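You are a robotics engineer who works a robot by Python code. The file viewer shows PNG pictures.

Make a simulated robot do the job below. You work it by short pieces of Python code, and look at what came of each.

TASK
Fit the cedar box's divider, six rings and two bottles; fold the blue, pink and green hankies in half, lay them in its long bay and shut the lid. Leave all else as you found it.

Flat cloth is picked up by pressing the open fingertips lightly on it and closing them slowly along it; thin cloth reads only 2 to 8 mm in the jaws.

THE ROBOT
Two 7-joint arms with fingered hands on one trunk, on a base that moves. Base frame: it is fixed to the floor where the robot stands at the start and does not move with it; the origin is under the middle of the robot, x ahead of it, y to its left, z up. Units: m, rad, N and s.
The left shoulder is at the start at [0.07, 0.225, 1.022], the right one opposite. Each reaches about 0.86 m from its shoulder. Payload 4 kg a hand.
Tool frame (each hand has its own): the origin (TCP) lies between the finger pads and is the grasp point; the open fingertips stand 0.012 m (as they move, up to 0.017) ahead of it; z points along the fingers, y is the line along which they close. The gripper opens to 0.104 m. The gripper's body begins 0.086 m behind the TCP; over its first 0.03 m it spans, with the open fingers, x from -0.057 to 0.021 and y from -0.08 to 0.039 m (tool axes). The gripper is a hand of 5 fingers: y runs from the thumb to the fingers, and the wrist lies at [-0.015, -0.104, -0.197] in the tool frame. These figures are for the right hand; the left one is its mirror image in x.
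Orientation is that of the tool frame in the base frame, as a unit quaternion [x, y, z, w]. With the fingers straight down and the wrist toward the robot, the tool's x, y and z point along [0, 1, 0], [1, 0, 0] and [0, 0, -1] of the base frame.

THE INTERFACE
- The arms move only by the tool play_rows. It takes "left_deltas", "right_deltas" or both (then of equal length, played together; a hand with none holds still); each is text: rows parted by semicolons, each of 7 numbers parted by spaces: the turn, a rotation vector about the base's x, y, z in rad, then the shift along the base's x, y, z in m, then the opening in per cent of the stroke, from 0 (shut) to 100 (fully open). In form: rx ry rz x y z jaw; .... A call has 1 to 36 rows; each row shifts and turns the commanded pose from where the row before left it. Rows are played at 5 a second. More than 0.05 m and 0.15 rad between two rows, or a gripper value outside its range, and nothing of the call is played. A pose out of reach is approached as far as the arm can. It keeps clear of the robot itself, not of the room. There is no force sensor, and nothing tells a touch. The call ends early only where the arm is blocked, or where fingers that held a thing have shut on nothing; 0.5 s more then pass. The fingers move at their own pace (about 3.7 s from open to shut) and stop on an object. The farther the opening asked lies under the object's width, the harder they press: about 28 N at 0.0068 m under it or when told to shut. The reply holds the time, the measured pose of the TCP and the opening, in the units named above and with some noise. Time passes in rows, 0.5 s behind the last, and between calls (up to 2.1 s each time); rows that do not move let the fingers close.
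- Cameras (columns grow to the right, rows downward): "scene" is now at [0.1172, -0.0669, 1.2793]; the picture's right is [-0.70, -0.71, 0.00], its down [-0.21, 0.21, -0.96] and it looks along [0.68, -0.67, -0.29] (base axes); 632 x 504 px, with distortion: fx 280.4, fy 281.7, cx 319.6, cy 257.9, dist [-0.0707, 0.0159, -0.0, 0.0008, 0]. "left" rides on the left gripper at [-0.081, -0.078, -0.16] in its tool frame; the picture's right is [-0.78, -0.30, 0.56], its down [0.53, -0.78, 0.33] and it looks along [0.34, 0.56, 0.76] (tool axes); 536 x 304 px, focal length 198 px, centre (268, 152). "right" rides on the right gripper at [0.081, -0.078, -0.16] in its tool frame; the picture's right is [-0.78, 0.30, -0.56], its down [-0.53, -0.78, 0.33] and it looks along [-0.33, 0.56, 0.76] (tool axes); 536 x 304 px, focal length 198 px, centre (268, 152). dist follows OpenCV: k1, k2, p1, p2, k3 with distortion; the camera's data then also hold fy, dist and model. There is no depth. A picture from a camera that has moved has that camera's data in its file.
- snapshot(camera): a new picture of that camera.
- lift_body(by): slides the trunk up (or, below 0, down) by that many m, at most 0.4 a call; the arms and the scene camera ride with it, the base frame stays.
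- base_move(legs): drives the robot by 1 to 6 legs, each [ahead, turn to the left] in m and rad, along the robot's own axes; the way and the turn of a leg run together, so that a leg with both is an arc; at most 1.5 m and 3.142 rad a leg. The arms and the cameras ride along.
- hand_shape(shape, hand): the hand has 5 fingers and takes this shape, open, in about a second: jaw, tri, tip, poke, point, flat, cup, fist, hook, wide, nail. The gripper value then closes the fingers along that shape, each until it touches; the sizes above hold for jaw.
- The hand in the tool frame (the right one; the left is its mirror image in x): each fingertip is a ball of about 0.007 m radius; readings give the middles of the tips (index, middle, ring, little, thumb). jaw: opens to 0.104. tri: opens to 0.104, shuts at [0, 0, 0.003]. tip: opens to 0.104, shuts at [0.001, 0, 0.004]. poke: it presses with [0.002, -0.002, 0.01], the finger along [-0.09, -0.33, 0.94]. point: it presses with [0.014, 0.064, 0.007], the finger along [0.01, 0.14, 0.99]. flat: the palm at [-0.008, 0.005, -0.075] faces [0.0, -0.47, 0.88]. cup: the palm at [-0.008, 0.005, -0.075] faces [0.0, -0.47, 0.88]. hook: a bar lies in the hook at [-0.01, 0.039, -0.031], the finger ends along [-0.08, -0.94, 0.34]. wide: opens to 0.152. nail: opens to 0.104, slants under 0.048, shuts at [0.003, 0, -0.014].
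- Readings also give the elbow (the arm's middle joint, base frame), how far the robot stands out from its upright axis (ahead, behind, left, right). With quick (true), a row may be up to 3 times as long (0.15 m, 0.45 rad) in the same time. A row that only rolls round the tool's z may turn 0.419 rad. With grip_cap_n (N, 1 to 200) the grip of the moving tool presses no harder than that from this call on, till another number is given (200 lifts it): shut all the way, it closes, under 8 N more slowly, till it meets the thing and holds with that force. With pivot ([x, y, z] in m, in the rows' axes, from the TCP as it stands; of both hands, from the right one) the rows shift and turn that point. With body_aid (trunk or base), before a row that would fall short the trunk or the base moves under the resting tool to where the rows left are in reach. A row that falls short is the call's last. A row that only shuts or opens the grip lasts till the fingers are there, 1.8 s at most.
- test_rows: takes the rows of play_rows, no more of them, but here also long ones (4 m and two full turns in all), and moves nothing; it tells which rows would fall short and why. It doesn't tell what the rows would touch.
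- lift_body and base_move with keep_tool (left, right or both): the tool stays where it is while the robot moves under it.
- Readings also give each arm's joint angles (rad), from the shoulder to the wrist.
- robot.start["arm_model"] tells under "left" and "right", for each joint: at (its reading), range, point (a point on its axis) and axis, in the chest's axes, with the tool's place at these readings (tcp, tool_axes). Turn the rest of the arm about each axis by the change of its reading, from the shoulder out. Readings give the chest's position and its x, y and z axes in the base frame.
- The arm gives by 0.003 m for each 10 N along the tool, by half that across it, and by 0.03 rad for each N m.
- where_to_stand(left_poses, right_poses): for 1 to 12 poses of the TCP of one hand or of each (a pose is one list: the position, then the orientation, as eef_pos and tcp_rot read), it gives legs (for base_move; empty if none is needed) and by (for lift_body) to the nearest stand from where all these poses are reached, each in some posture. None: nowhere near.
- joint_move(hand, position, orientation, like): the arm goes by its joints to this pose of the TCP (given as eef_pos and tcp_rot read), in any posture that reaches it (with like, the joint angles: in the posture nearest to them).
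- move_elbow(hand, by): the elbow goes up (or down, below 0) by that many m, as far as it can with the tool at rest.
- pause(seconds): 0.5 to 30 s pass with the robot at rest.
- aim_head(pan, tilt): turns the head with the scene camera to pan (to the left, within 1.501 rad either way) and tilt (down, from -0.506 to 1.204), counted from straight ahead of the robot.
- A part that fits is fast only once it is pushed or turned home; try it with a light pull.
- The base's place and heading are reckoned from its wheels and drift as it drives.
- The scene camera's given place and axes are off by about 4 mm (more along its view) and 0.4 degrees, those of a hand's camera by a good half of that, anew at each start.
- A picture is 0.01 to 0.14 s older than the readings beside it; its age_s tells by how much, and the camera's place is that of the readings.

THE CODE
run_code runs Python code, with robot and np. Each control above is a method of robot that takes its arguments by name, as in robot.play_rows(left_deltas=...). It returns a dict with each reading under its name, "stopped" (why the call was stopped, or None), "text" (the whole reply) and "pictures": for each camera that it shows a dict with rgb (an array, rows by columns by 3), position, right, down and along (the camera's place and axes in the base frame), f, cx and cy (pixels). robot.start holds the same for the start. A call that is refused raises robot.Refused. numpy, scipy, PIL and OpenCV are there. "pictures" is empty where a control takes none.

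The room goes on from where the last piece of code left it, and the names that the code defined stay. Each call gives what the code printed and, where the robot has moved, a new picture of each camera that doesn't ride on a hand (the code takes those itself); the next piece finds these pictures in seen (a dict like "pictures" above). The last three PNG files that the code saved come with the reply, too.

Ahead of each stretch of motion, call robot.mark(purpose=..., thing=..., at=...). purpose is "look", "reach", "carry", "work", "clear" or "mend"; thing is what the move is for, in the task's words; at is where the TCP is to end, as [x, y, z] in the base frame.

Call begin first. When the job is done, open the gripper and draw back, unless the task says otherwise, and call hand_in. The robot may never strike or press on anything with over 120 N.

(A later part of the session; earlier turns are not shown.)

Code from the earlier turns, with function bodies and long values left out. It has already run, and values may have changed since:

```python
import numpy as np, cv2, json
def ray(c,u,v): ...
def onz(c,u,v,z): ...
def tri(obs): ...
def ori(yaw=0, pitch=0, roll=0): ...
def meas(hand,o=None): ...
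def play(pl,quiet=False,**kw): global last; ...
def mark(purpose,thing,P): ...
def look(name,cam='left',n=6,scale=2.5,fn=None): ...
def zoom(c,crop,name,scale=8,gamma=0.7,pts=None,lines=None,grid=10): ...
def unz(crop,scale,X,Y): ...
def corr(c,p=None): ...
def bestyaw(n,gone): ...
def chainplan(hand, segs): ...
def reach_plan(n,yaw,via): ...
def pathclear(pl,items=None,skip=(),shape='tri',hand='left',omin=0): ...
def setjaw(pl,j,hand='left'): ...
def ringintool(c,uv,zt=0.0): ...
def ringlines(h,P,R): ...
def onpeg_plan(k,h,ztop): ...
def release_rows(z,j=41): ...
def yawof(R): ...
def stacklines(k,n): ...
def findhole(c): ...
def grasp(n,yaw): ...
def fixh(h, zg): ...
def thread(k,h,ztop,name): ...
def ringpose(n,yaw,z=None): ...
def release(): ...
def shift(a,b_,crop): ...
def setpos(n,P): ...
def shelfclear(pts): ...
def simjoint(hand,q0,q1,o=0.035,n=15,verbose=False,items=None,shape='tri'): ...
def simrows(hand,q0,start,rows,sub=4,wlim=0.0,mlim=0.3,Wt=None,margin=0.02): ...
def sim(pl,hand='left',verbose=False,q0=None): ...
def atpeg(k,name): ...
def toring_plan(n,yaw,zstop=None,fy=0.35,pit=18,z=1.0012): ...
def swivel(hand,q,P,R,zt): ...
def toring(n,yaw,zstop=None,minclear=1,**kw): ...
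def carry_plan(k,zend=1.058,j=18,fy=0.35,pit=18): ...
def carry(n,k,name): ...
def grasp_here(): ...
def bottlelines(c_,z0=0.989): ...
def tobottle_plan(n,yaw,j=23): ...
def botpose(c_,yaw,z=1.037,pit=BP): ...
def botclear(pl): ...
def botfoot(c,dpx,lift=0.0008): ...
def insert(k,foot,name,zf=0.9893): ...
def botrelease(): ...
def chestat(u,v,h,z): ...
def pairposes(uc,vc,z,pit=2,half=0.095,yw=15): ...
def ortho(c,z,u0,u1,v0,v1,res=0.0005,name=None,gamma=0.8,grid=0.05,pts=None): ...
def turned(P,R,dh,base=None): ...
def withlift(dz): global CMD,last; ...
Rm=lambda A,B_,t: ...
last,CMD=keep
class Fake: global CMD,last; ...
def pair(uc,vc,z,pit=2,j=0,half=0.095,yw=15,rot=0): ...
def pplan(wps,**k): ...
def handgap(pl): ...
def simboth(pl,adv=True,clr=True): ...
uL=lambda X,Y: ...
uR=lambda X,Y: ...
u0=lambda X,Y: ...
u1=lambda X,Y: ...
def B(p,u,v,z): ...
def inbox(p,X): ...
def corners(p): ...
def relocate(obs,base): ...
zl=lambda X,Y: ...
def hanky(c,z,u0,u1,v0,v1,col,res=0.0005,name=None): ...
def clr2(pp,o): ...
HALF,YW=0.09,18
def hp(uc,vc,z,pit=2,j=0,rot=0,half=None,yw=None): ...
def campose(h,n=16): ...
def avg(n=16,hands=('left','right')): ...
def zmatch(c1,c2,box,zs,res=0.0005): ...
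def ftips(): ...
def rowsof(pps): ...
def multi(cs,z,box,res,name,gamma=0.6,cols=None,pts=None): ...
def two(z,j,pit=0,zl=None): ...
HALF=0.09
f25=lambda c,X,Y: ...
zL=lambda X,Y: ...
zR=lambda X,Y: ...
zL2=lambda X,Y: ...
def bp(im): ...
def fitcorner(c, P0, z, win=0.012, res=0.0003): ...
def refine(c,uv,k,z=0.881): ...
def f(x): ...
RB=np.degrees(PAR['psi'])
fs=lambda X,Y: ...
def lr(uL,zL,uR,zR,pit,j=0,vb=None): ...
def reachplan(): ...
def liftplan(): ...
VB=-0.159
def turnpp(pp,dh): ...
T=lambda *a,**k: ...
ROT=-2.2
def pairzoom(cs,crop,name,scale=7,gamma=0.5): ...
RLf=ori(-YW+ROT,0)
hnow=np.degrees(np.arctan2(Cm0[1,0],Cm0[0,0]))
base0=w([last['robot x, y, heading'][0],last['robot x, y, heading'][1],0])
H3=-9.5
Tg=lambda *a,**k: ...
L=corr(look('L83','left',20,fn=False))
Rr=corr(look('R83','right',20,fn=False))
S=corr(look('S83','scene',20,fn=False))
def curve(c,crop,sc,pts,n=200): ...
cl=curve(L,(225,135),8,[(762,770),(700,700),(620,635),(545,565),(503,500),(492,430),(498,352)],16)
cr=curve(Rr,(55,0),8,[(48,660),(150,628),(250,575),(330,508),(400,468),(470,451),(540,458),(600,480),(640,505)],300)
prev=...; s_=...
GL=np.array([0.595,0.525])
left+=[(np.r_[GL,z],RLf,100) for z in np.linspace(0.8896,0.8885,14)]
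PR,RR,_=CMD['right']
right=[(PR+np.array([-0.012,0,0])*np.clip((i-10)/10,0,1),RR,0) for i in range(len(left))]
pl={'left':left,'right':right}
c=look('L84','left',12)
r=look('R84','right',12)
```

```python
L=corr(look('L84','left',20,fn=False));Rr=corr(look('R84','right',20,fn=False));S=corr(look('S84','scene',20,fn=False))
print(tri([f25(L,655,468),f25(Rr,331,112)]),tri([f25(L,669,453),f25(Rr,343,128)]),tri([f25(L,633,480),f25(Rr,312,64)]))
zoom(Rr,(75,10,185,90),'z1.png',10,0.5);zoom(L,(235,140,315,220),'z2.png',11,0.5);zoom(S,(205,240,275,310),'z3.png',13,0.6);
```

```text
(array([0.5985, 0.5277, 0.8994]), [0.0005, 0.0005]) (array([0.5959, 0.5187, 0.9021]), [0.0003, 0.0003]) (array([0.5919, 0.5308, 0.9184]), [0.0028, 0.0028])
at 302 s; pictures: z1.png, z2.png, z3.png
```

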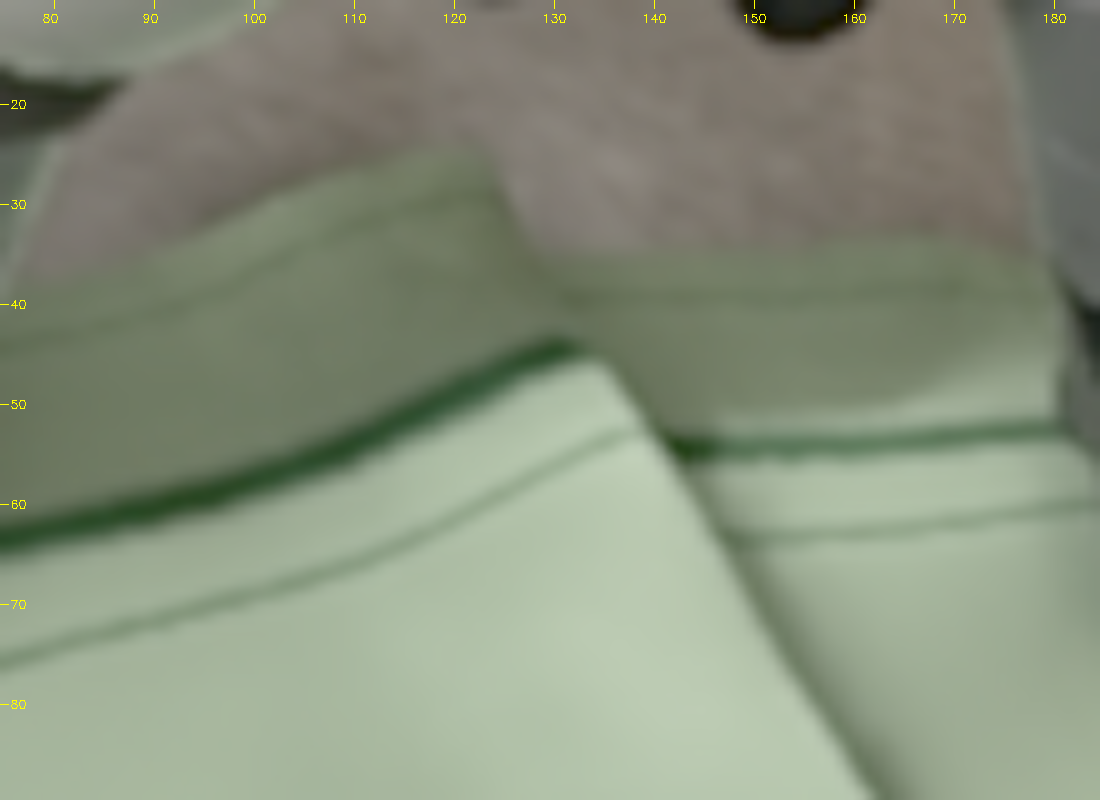

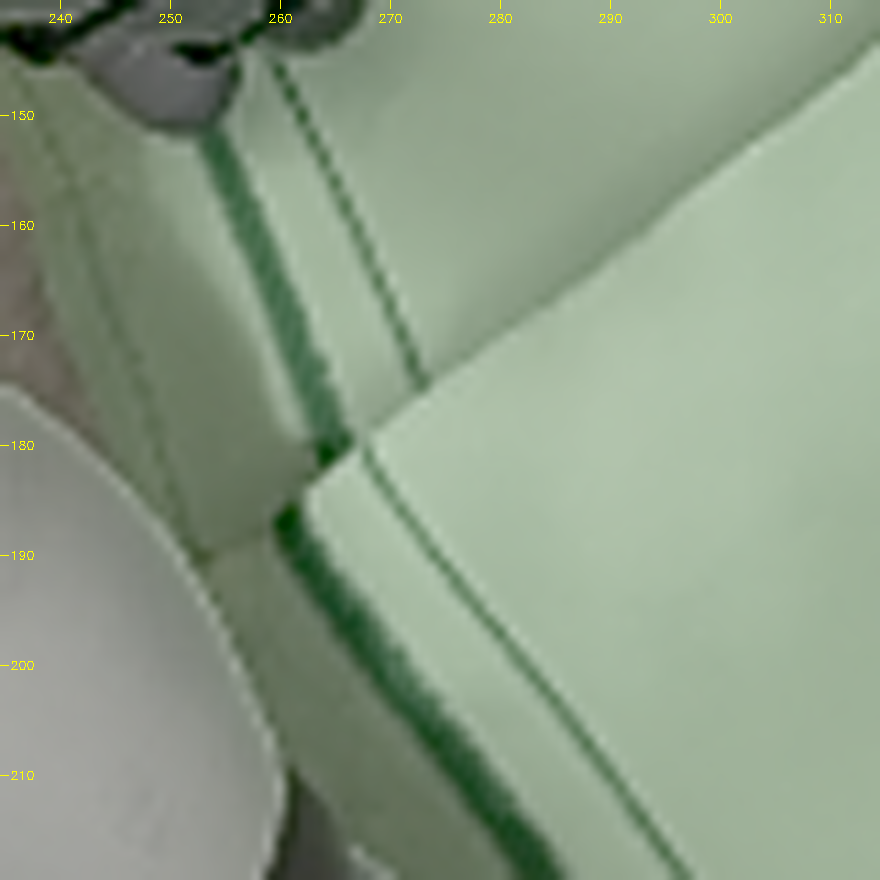

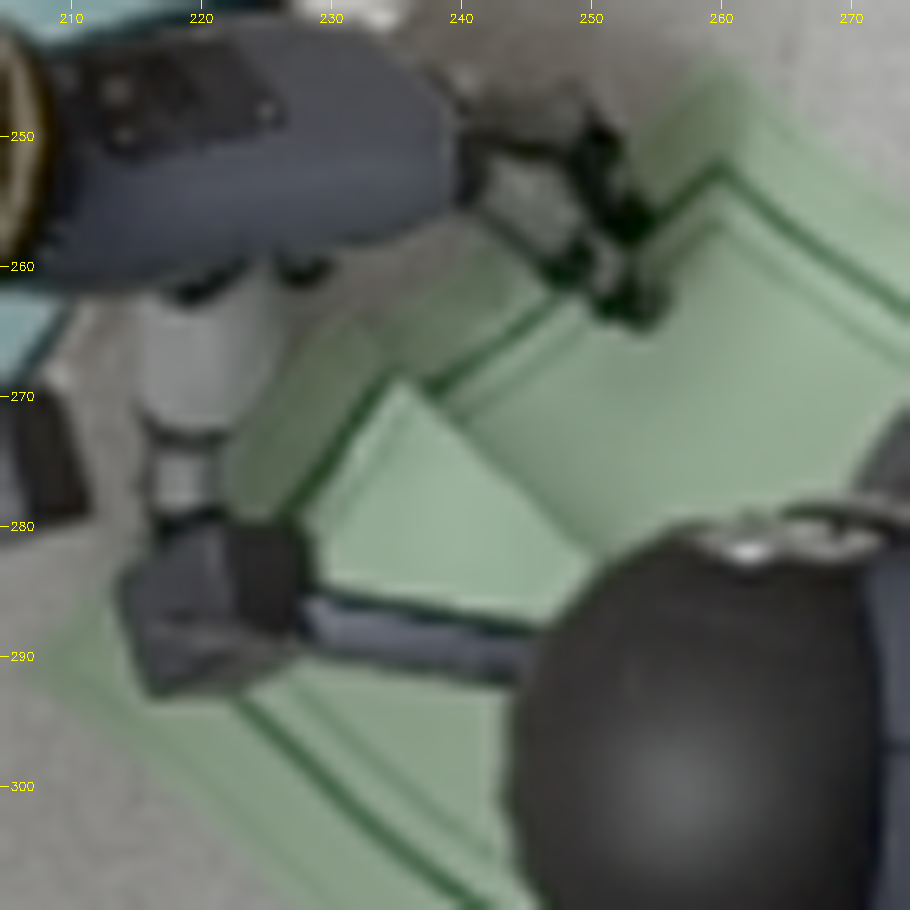

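```python
GL=np.array([0.5945,0.524])
P0=CMD['left'][0]
left=[(np.r_[P0[:2],z],RLf,100) for z in (0.892,0.897)]
left+=[(np.r_[GL,z],RLf,26) for z in np.r_[0.901,0.904,np.linspace(0.906,0.905,12),0.901,0.897,0.8935,0.8908]]
mark('mend','green hanky',left[-1][0])
o=play({'left':left},grip_cap_n=20);ftips()
c=look('L85','left',12,fn=False);r=look('R85','right',12,fn=False)
zoom(corr(r),(75,10,185,90),'z1.png',10,0.5);zoom(corr(c),(235,140,335,240),'z2.png',9,0.5);
multi([corr(c),corr(r)],0.881,(0.45,0.73,0.29,0.58),0.0004,'oo.png')
```

```text
t=306.9 left: P [0.5951 0.5237 0.8919] err mm [ 0.6 -0.3  1.1] rot err deg [-0.1 -0.1  0.2] w 0.0258 elbow [0.217 0.495 1.181] q [0.602, 0.62, -0.81, 1.112, 1.346, -0.801, -0.812] chest z 1.4017
left tips z [0.8877 0.8877 0.8887] tool mm [[-9.3, 20.3, 4.2], [9.1, 19.3, 4.2], [0.5, -21.9, 3.2]]
right tips z [0.917  0.9152 0.9171] tool mm [[10.3, 1.8, 4.2], [-9.9, 3.5, 6.0], [0.4, -11.2, 4.1]]
at 307 s; pictures: scene, z1.png, z2.png, oo.png
```

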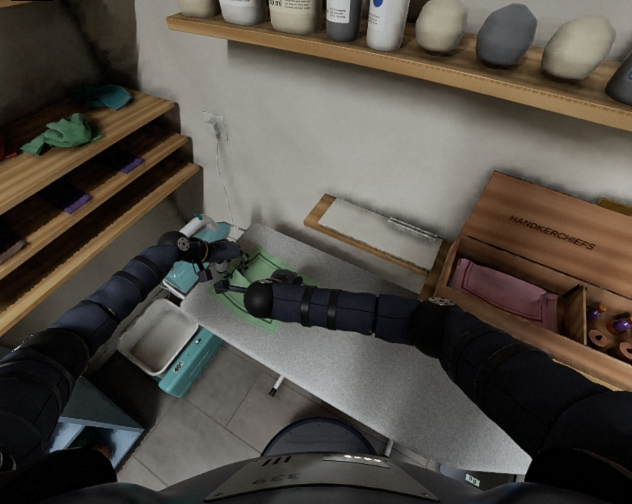

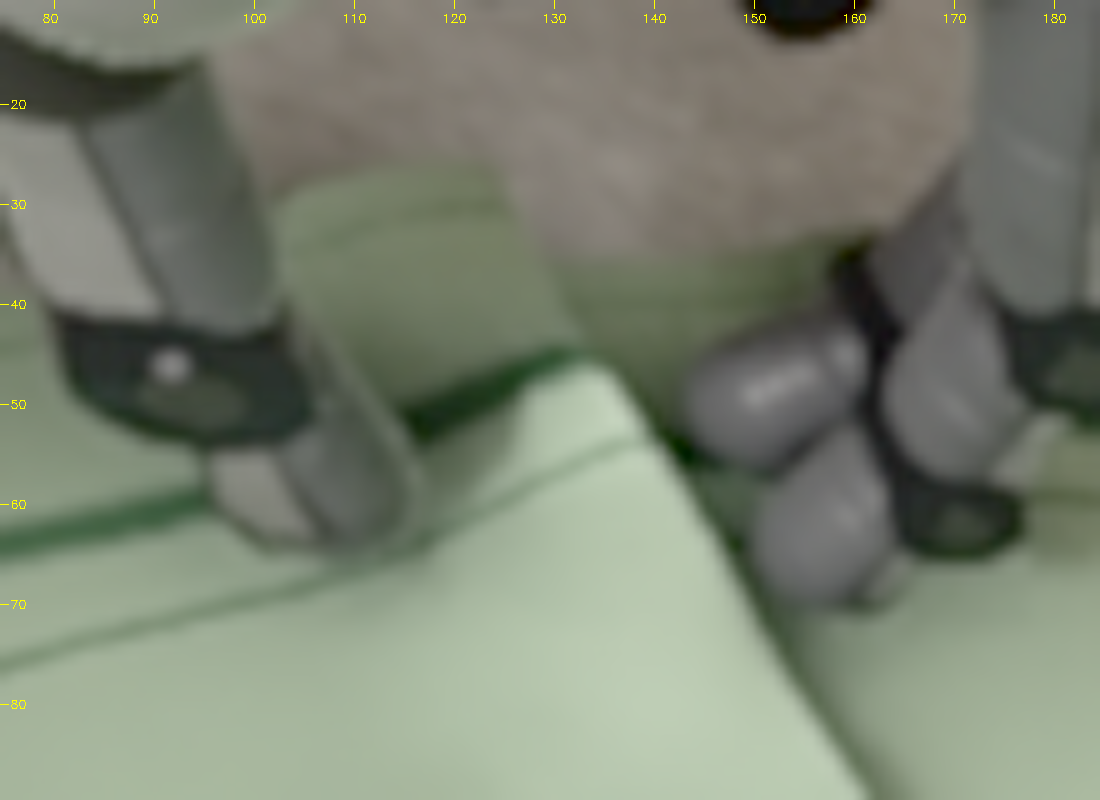

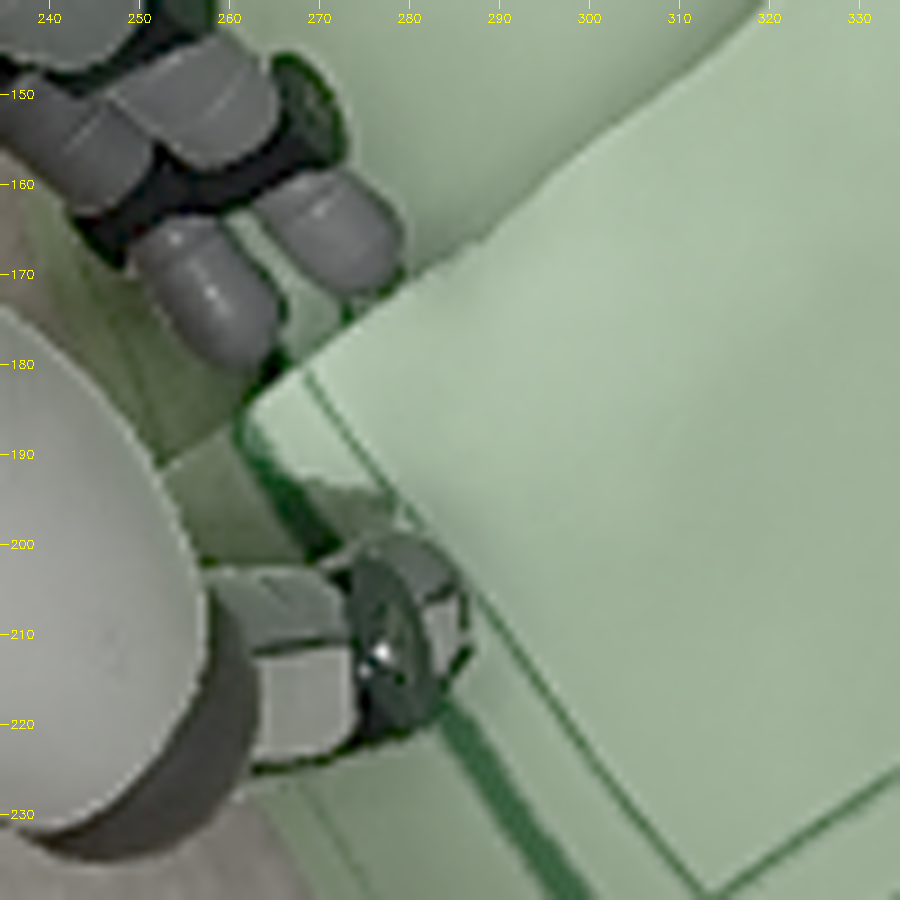

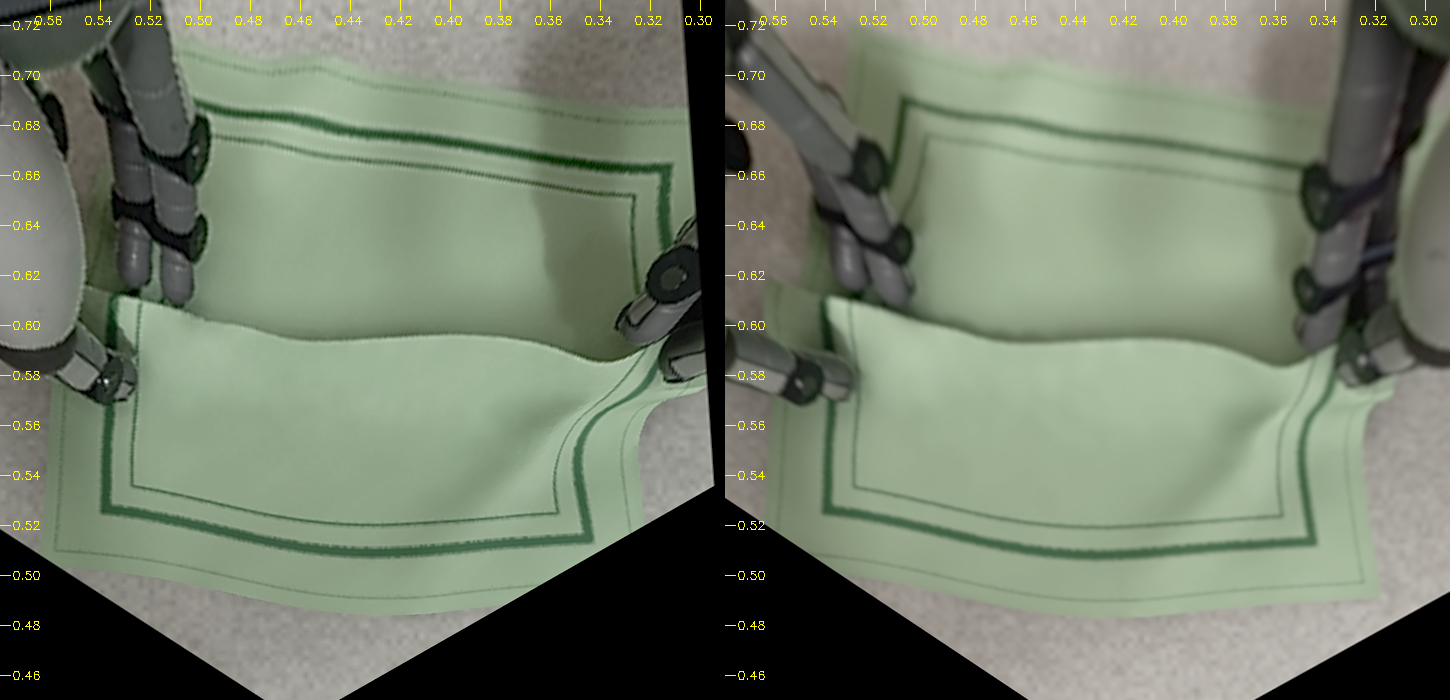

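```python
R2=ori(-YW+ROT,2);y_=R2[:,1]*[1,1,0]
rows=[(np.r_[GL,0.8915]-y_*d,R2,0) for d in (0.0015,0.003,0.0045,0.005,0.005,0.005,0.005,0.005)]
mark('mend','green hanky',rows[-1][0])
o=play({'left':rows},grip_cap_n=5);ftips()
c=look('L86','left',12,fn=False);r=look('R86','right',12,fn=False)
zoom(corr(r),(75,10,185,90),'z1.png',10,0.5);zoom(corr(c),(235,140,335,240),'z2.png',9,0.5);
multi([corr(c),corr(r)],0.881,(0.45,0.73,0.29,0.58),0.0004,'oo.png')
```

```text
t=309.0 left: P [0.5908 0.5257 0.8931] err mm [ 1.  -0.   1.6] rot err deg [ 0.2 -0.1  0.2] w 0.0 elbow [0.206 0.496 1.18 ] q [0.571, 0.641, -0.785, 1.136, 1.377, -0.777, -0.845] chest z 1.4017
left tips z [0.8893 0.8894 0.8888] tool mm [[-9.7, 1.1, 3.8], [9.1, 3.7, 3.9], [-0.7, -10.2, 3.9]]
right tips z [0.917  0.9152 0.9171] tool mm [[10.3, 1.8, 4.2], [-9.9, 3.5, 6.0], [0.4, -11.2, 4.1]]
at 309 s; pictures: scene, z1.png, z2.png, oo.png
```

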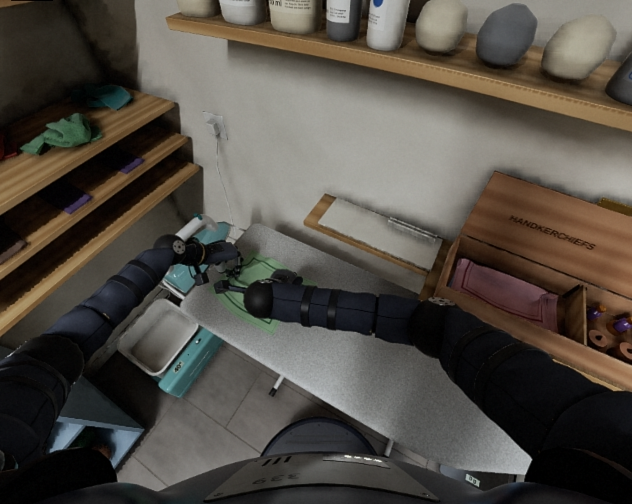

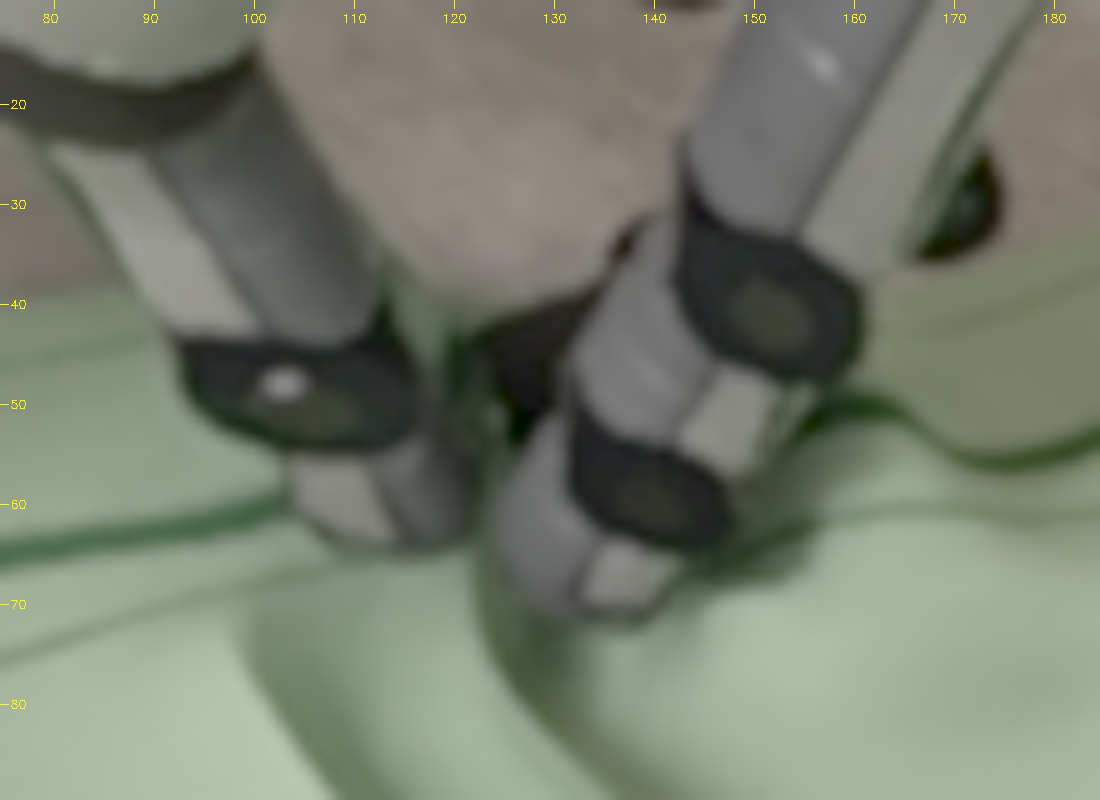

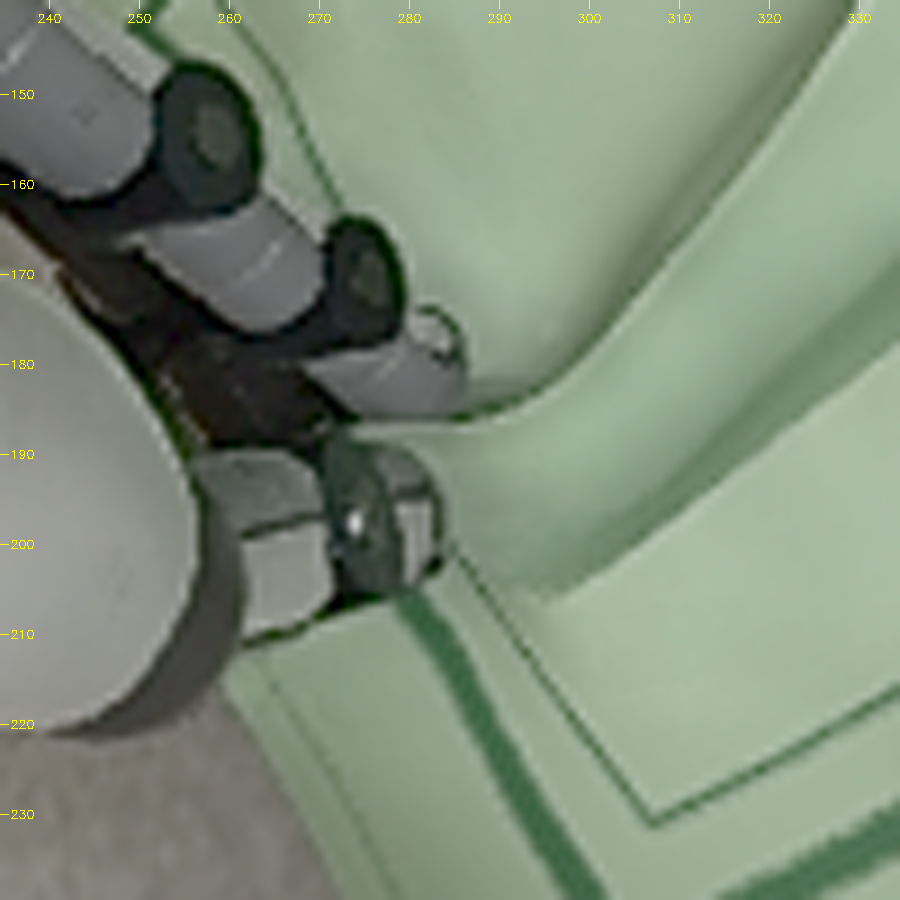

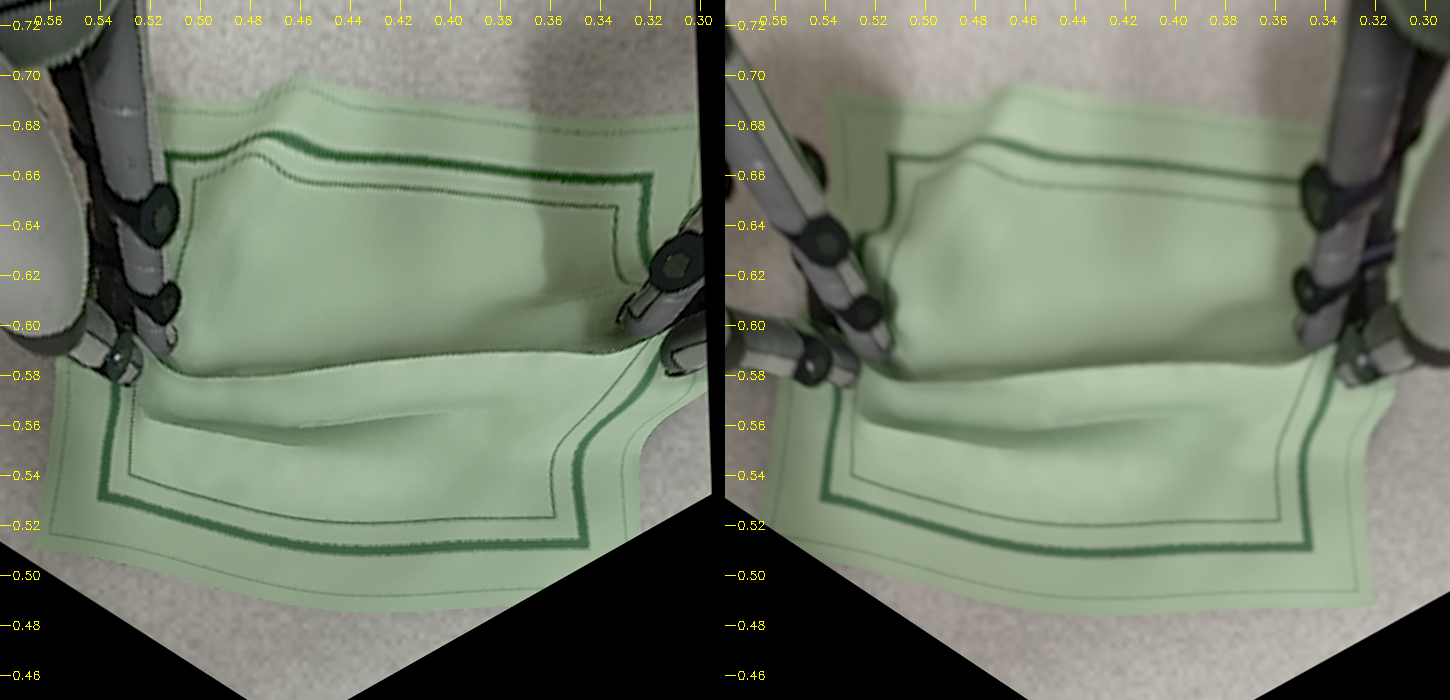

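```python
import inspect
print(last['robot x, y, heading'],last['chest position'],last['head pan, tilt'],hnow,base0)
c0=look('g_pre','scene',4)
w0={'left':(np.array([0.5898,0.5235,0.928]),ori(-19.5,2),0),'right':(np.array([0.5795,0.3451,0.930]),ori(16.5,1),0)}
pl=pplan([w0],v=0.012,acc=0.004)
with Fake(): simboth(pl,clr=False)
mark('carry','green hanky',w0['left'][0])
play(pl,grip_cap_n=7)
cl=look('g_l','left',4);cr=look('g_r','right',4);cs=look('g_s','scene',4)
```

```text
[0.1977, -0.0378, 0.18] [0.2002, -0.038, 1.4017] [0.0, 0.949] 28.73122960777528 [0.1997 0.0251 0.    ]
sim left: end q [ 0.58  0.7  -0.79  1.26  1.33 -0.82 -0.72] elbow [0.19 0.51 1.19] zmax 1.19 zmin 1.18 err 0.0001 margin 1.05 (j2 row 0) shelf 0.362 dq 0.04
sim right: end q [ 0.79 -0.04 -1.51  1.33  0.12 -1.51  1.65] elbow [0.56 0.   1.17] zmax 1.17 zmin 1.17 err 0.0000 margin 0.35 (j2 row 0) shelf 0.272 dq 0.01
handgap 0.024 rows 5
t=310.4 left: P [0.5895 0.5233 0.927 ] err mm [-0.3 -0.2 -1. ] rot err deg [ 0.2  0.1 -0. ] w 0.0 elbow [0.195 0.511 1.193] q [0.593, 0.71, -0.813, 1.269, 1.346, -0.805, -0.71] chest z 1.4008
t=310.4 right: P [0.5796 0.3454 0.9301] err mm [0.1 0.3 0.1] rot err deg [-0.1 -0.2  0. ] w 0.0 elbow [0.56  0.003 1.169] q [0.785, -0.04, -1.503, 1.328, 0.119, -1.51, 1.646] chest z 1.4008
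at 310 s; pictures: scene, g_l.png, g_r.png, g_s.png
```

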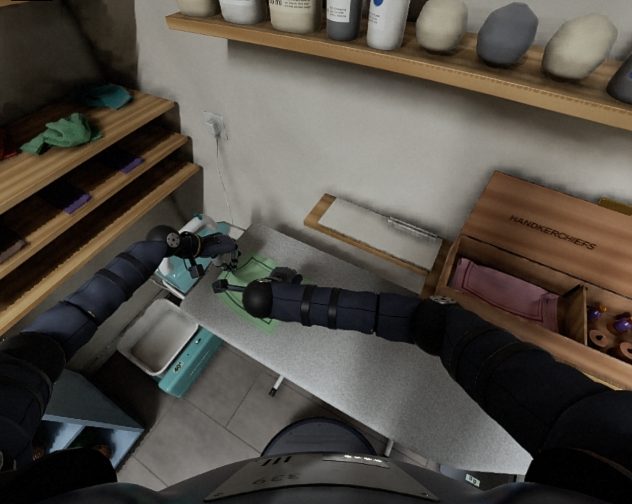

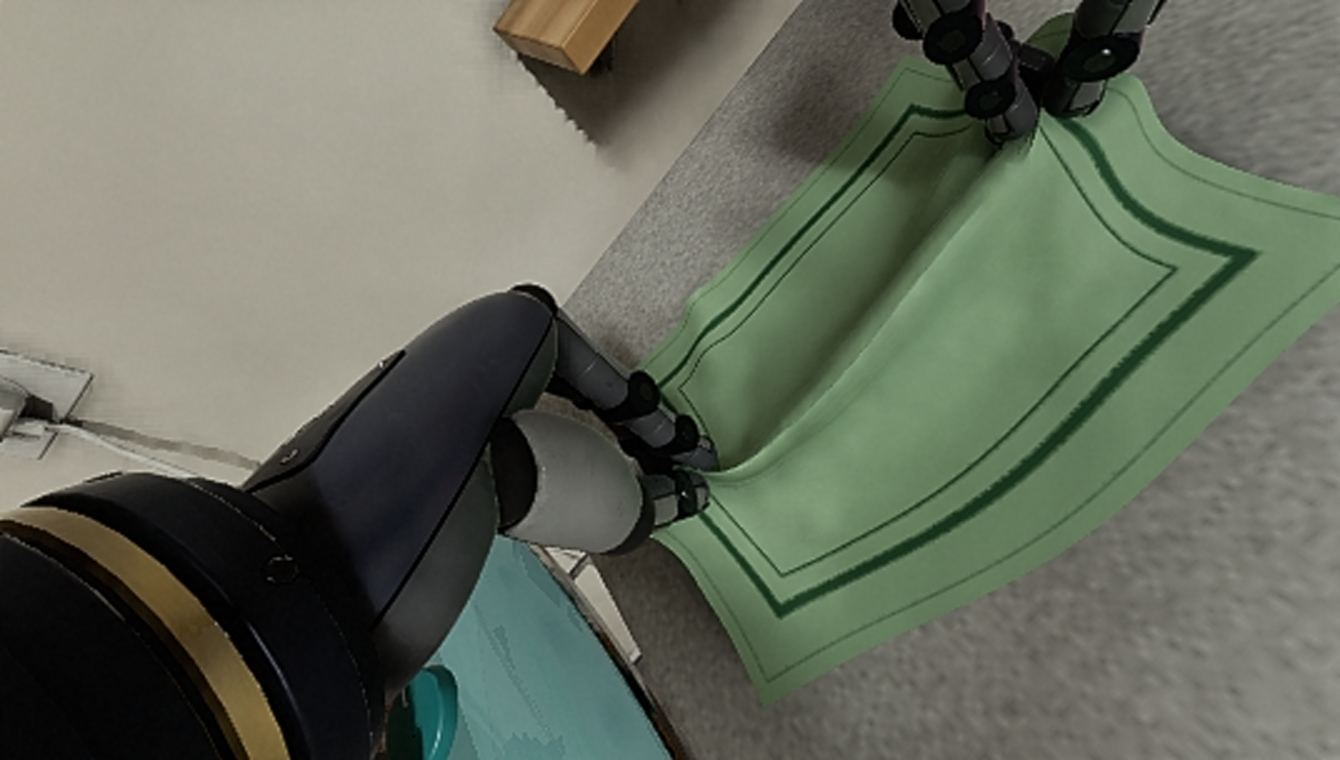

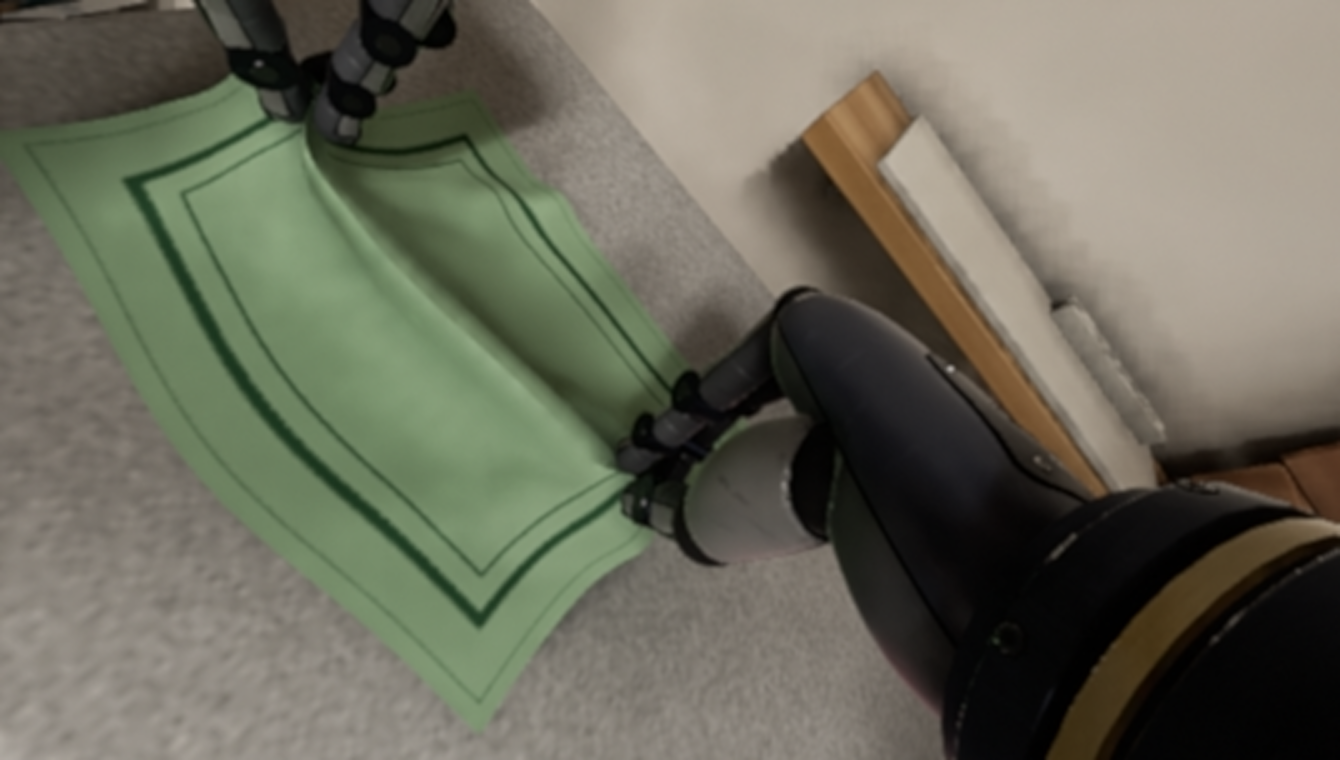

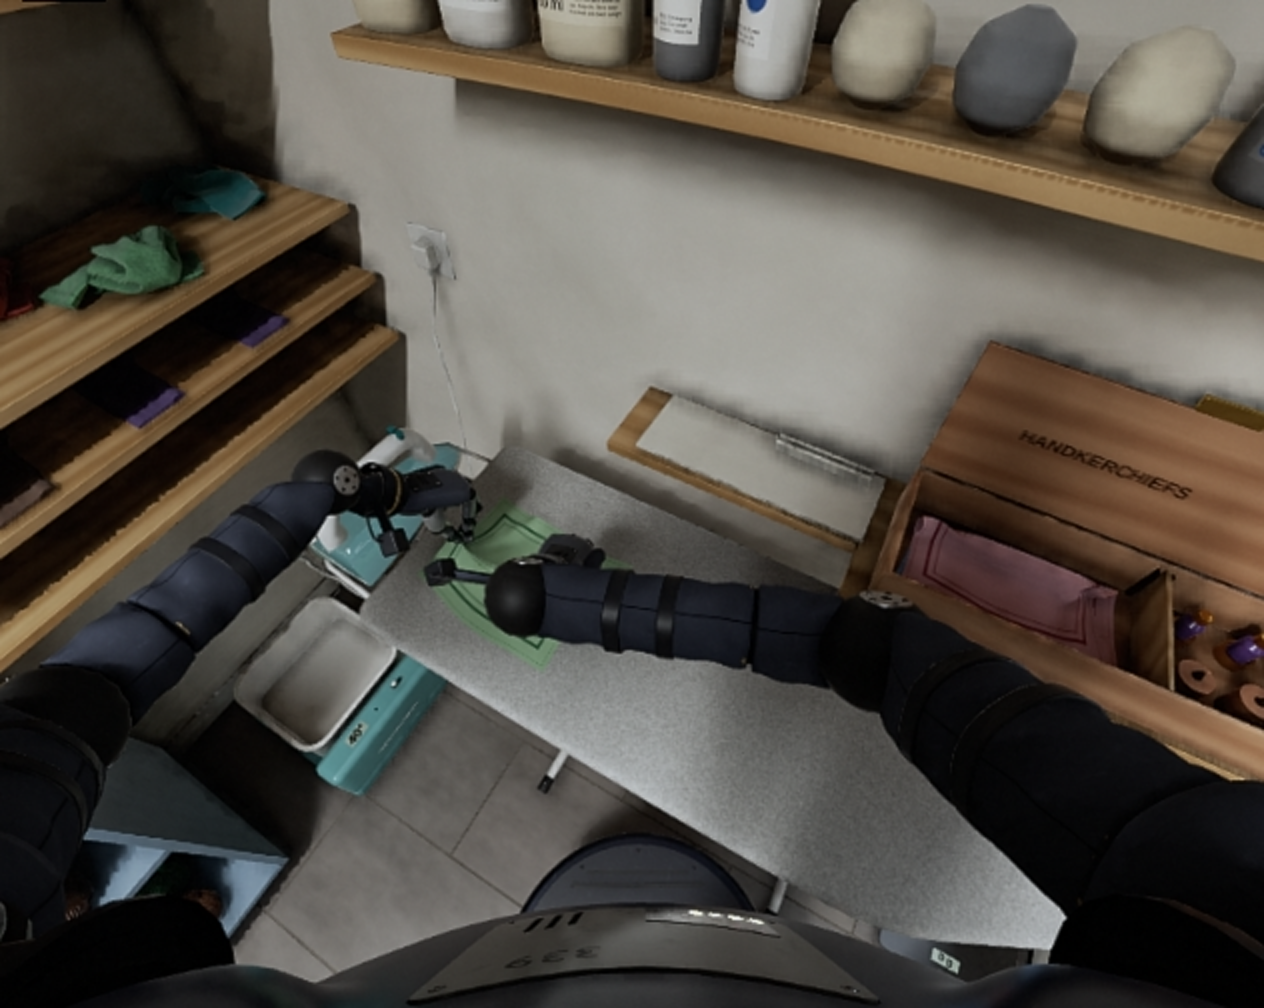

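```python
print(H3,hnow,RB,VB,HALF,YW)
dh=hnow-H3
Tg=lambda *a,**k:turnpp(hp(*a,**k),dh)
wps=[hp(0.596,0.425,0.99,3,0,0), hp(0.61,0.37,1.07,10,0,9), Tg(0.66,-0.15,1.195,28,0,RB)]
print({h:wps[-1][h][0] for h in wps[-1]})
pl=pplan(wps,v=0.028,acc=0.005)
with Fake():
    simboth(pl,clr=False)
    q={h:last[h+'_joint angles'] for h in ('left','right')}
pp=hp(0.66,-0.15,1.195,28,0,RB)
with Fake(h=H3,cmd=pp,q=q):
    pl2=pplan([hp(0.77,VB,1.195,30,0,RB),hp(0.77,VB,1.17,27,0,RB)],v=0.025,acc=0.005)
    simboth(pl2)
    pl3=pplan([lr(0.772,1.158,0.772,1.158,24),lr(0.74,1.144,0.74,1.144,20),lr(0.753,1.118,0.753,1.118,18),lr(0.796,1.084,0.796,1.084,19),lr(0.825,1.061,0.825,1.061,22),lr(0.85,1.034,0.85,1.034,25)],v=0.014,rnd=0.008)
    simboth(pl3)
```

```text
-9.5 28.73122960777528 -0.3074998496021111 -0.159 0.09 18
{'left': array([0.6143, 0.2434, 1.195 ]), 'right': array([0.725 , 0.1014, 1.195 ])}
sim left: end q [ 0.52  0.19 -0.98  2.3  -0.32 -1.67  0.79] elbow [0.28 0.38 1.12] zmax 1.22 zmin 1.12 err 0.0002 margin 0.20 (j4 row 16) shelf 0.299 dq 0.16
sim right: end q [ 1.09  1.31 -1.37  2.35  0.35 -0.64  1.11] elbow [ 0.61 -0.37  1.36] zmax 1.36 zmin 1.17 err 0.0002 margin 0.15 (j4 row 16) shelf 0.117 dq 0.14
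handgap 0.025 rows 20
sim left: end q [ 0.62  0.21 -0.85  1.96 -0.15 -1.38  0.78] elbow [0.51 0.26 1.14] zmax 1.15 zmin 1.12 err 0.0001 margin 0.23 (j4 row 0) shelf 0.158 dq 0.06
clearance [('front', (110, 9)), ('left', (116, 9)), ('lid', (118, 9)), ('wall', (137, 8))] of 10
sim right: end q [ 1.2   1.05 -1.44  1.94  0.52 -0.52  0.93] elbow [ 0.36 -0.51  1.34] zmax 1.36 zmin 1.34 err 0.0002 margin 0.18 (j4 row 0) shelf 0.159 dq 0.08
clearance [('front', (110, 9)), ('lid', (118, 9)), ('divider', (121, 9)), ('wall', (137, 8))] of 10
handgap 0.065 rows 10
sim left: end q [ 0.58  0.19 -0.85  1.47 -0.21 -0.92  0.88] elbow [0.5  0.25 1.14] zmax 1.14 zmin 1.13 err 0.0001 margin 0.53 (j6 row 3) shelf 0.157 dq 0.06
clearance [('left', (14, 15)), ('back', (17, 15)), ('lid', (24, 15)), ('front', (46, 9))] of 16
sim right: end q [ 1.03  0.73 -1.45  1.38  0.45 -0.26  0.85] elbow [ 0.42 -0.45  1.27] zmax 1.34 zmin 1.27 err 0.0002 margin 0.54 (j4 row 3) shelf 0.157 dq 0.06
clearance [('back', (16, 15)), ('divider', (20, 15)), ('lid', (23, 15)), ('front', (46, 9))] of 16
handgap 0.053 rows 16
at 310 s; pictures: none, as the robot has not moved
```

```python
mark('carry','green hanky',(wps[-1]['left'][0]+wps[-1]['right'][0])/2)
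play(pl,grip_cap_n=7)
cl=look('g_l2','left',4);cr=look('g_r2','right',4);cs=look('g_s2','scene',4)
```

```text
t=314.8 left: P [0.6142 0.2431 1.1942] err mm [-0.1 -0.3 -0.8] rot err deg [-0.1 -0.  -0.1] w 0.0 elbow [0.283 0.379 1.121] q [0.513, 0.19, -0.976, 2.304, -0.318, -1.665, 0.792] chest z 1.4005
t=314.8 right: P [0.7248 0.1014 1.1952] err mm [-0.1  0.   0.2] rot err deg [-0.1  0.2 -0.2] w 0.0 elbow [ 0.606 -0.367  1.355] q [1.087, 1.306, -1.356, 2.349, 0.361, -0.646, 1.101] chest z 1.4005
at 315 s; pictures: scene, g_l2.png, g_r2.png, g_s2.png
```

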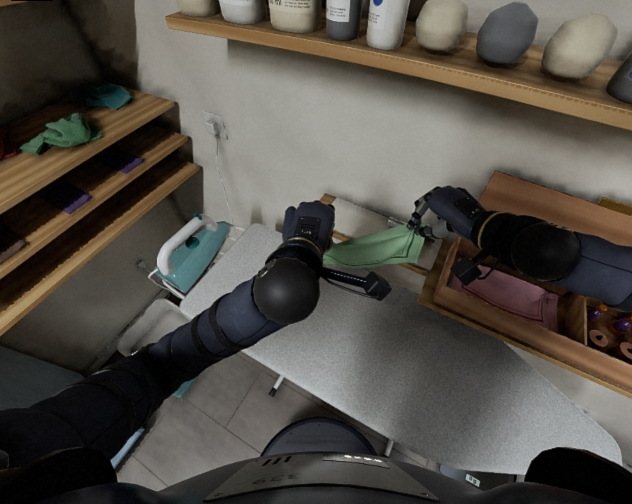

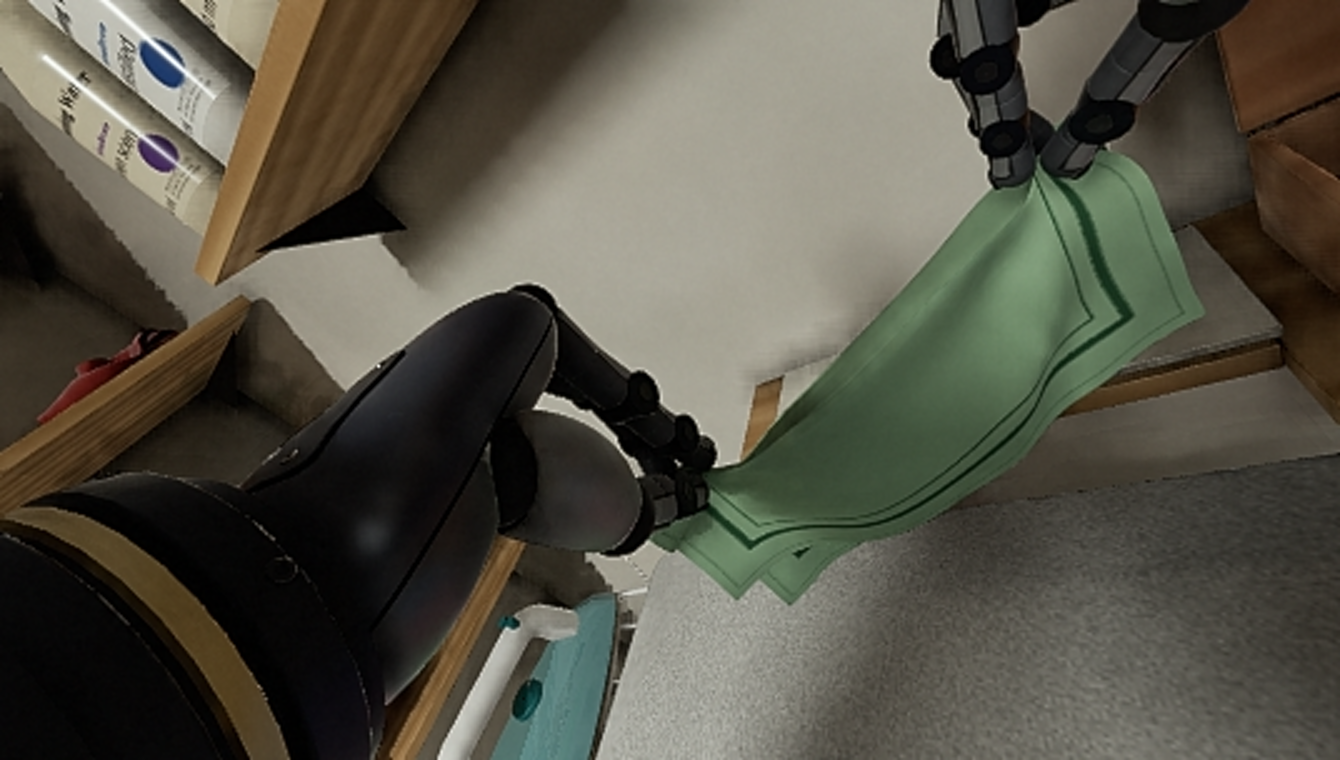

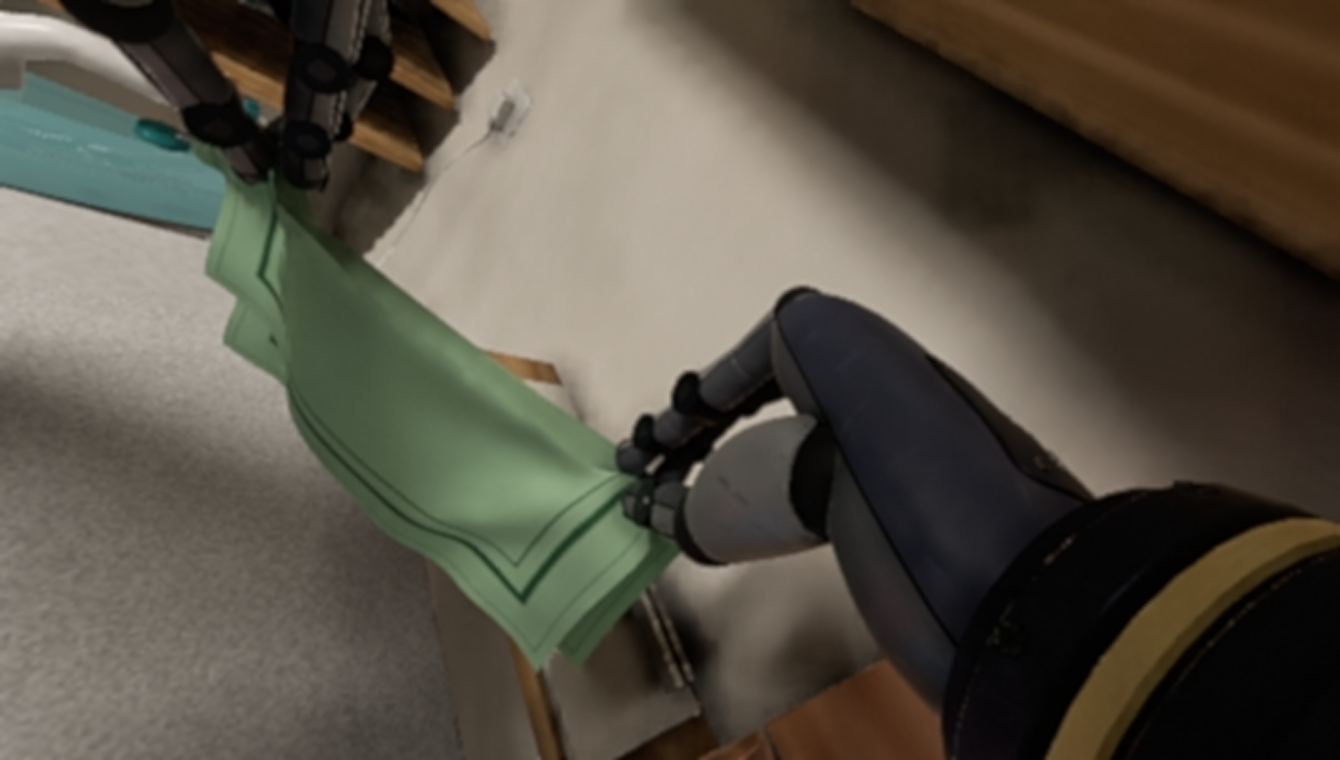

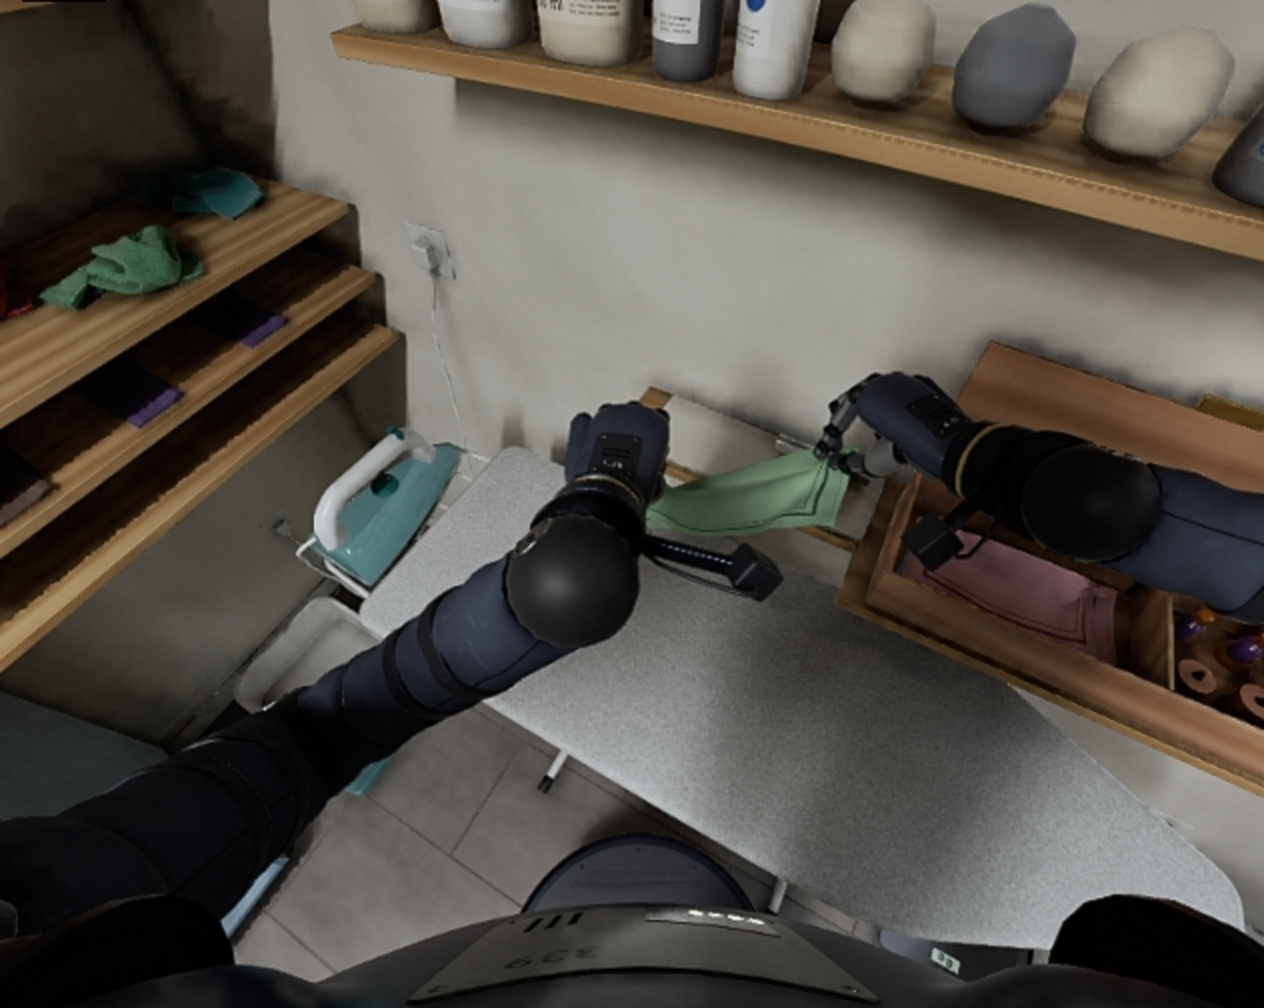

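```python
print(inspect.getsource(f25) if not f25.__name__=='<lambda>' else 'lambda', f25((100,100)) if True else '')
for n,a,c in [('FL',(738,598),(205,272)),('BL',(790,604),(224,343)),('FR',(1205,315),(538,670))]:
    print(n,tri([(cl,f25(a)),(cr,f25(c))]))
print(meas('left')[0],meas('right')[0])
```

```text
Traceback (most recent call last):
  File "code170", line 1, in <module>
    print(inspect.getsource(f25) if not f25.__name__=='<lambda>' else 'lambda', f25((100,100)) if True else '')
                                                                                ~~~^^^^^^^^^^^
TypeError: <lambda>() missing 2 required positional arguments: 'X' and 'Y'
at 315 s; pictures: none, as the robot has not moved
```

```python
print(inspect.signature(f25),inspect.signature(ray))
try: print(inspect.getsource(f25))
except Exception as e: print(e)
for n,a,c in [('FL',(738,598),(205,272)),('BL',(790,604),(224,343)),('FR',(1205,315),(538,670))]:
    print(n,tri([f25(cl,*a),f25(cr,*c)]))
print(meas('left')[0],meas('right')[0])
```

```text
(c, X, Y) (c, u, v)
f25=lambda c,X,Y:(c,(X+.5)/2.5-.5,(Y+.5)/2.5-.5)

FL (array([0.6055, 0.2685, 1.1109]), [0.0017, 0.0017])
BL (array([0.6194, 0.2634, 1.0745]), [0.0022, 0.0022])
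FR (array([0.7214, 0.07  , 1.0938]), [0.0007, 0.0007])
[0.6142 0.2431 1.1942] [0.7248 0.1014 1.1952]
at 315 s; pictures: none, as the robot has not moved
```

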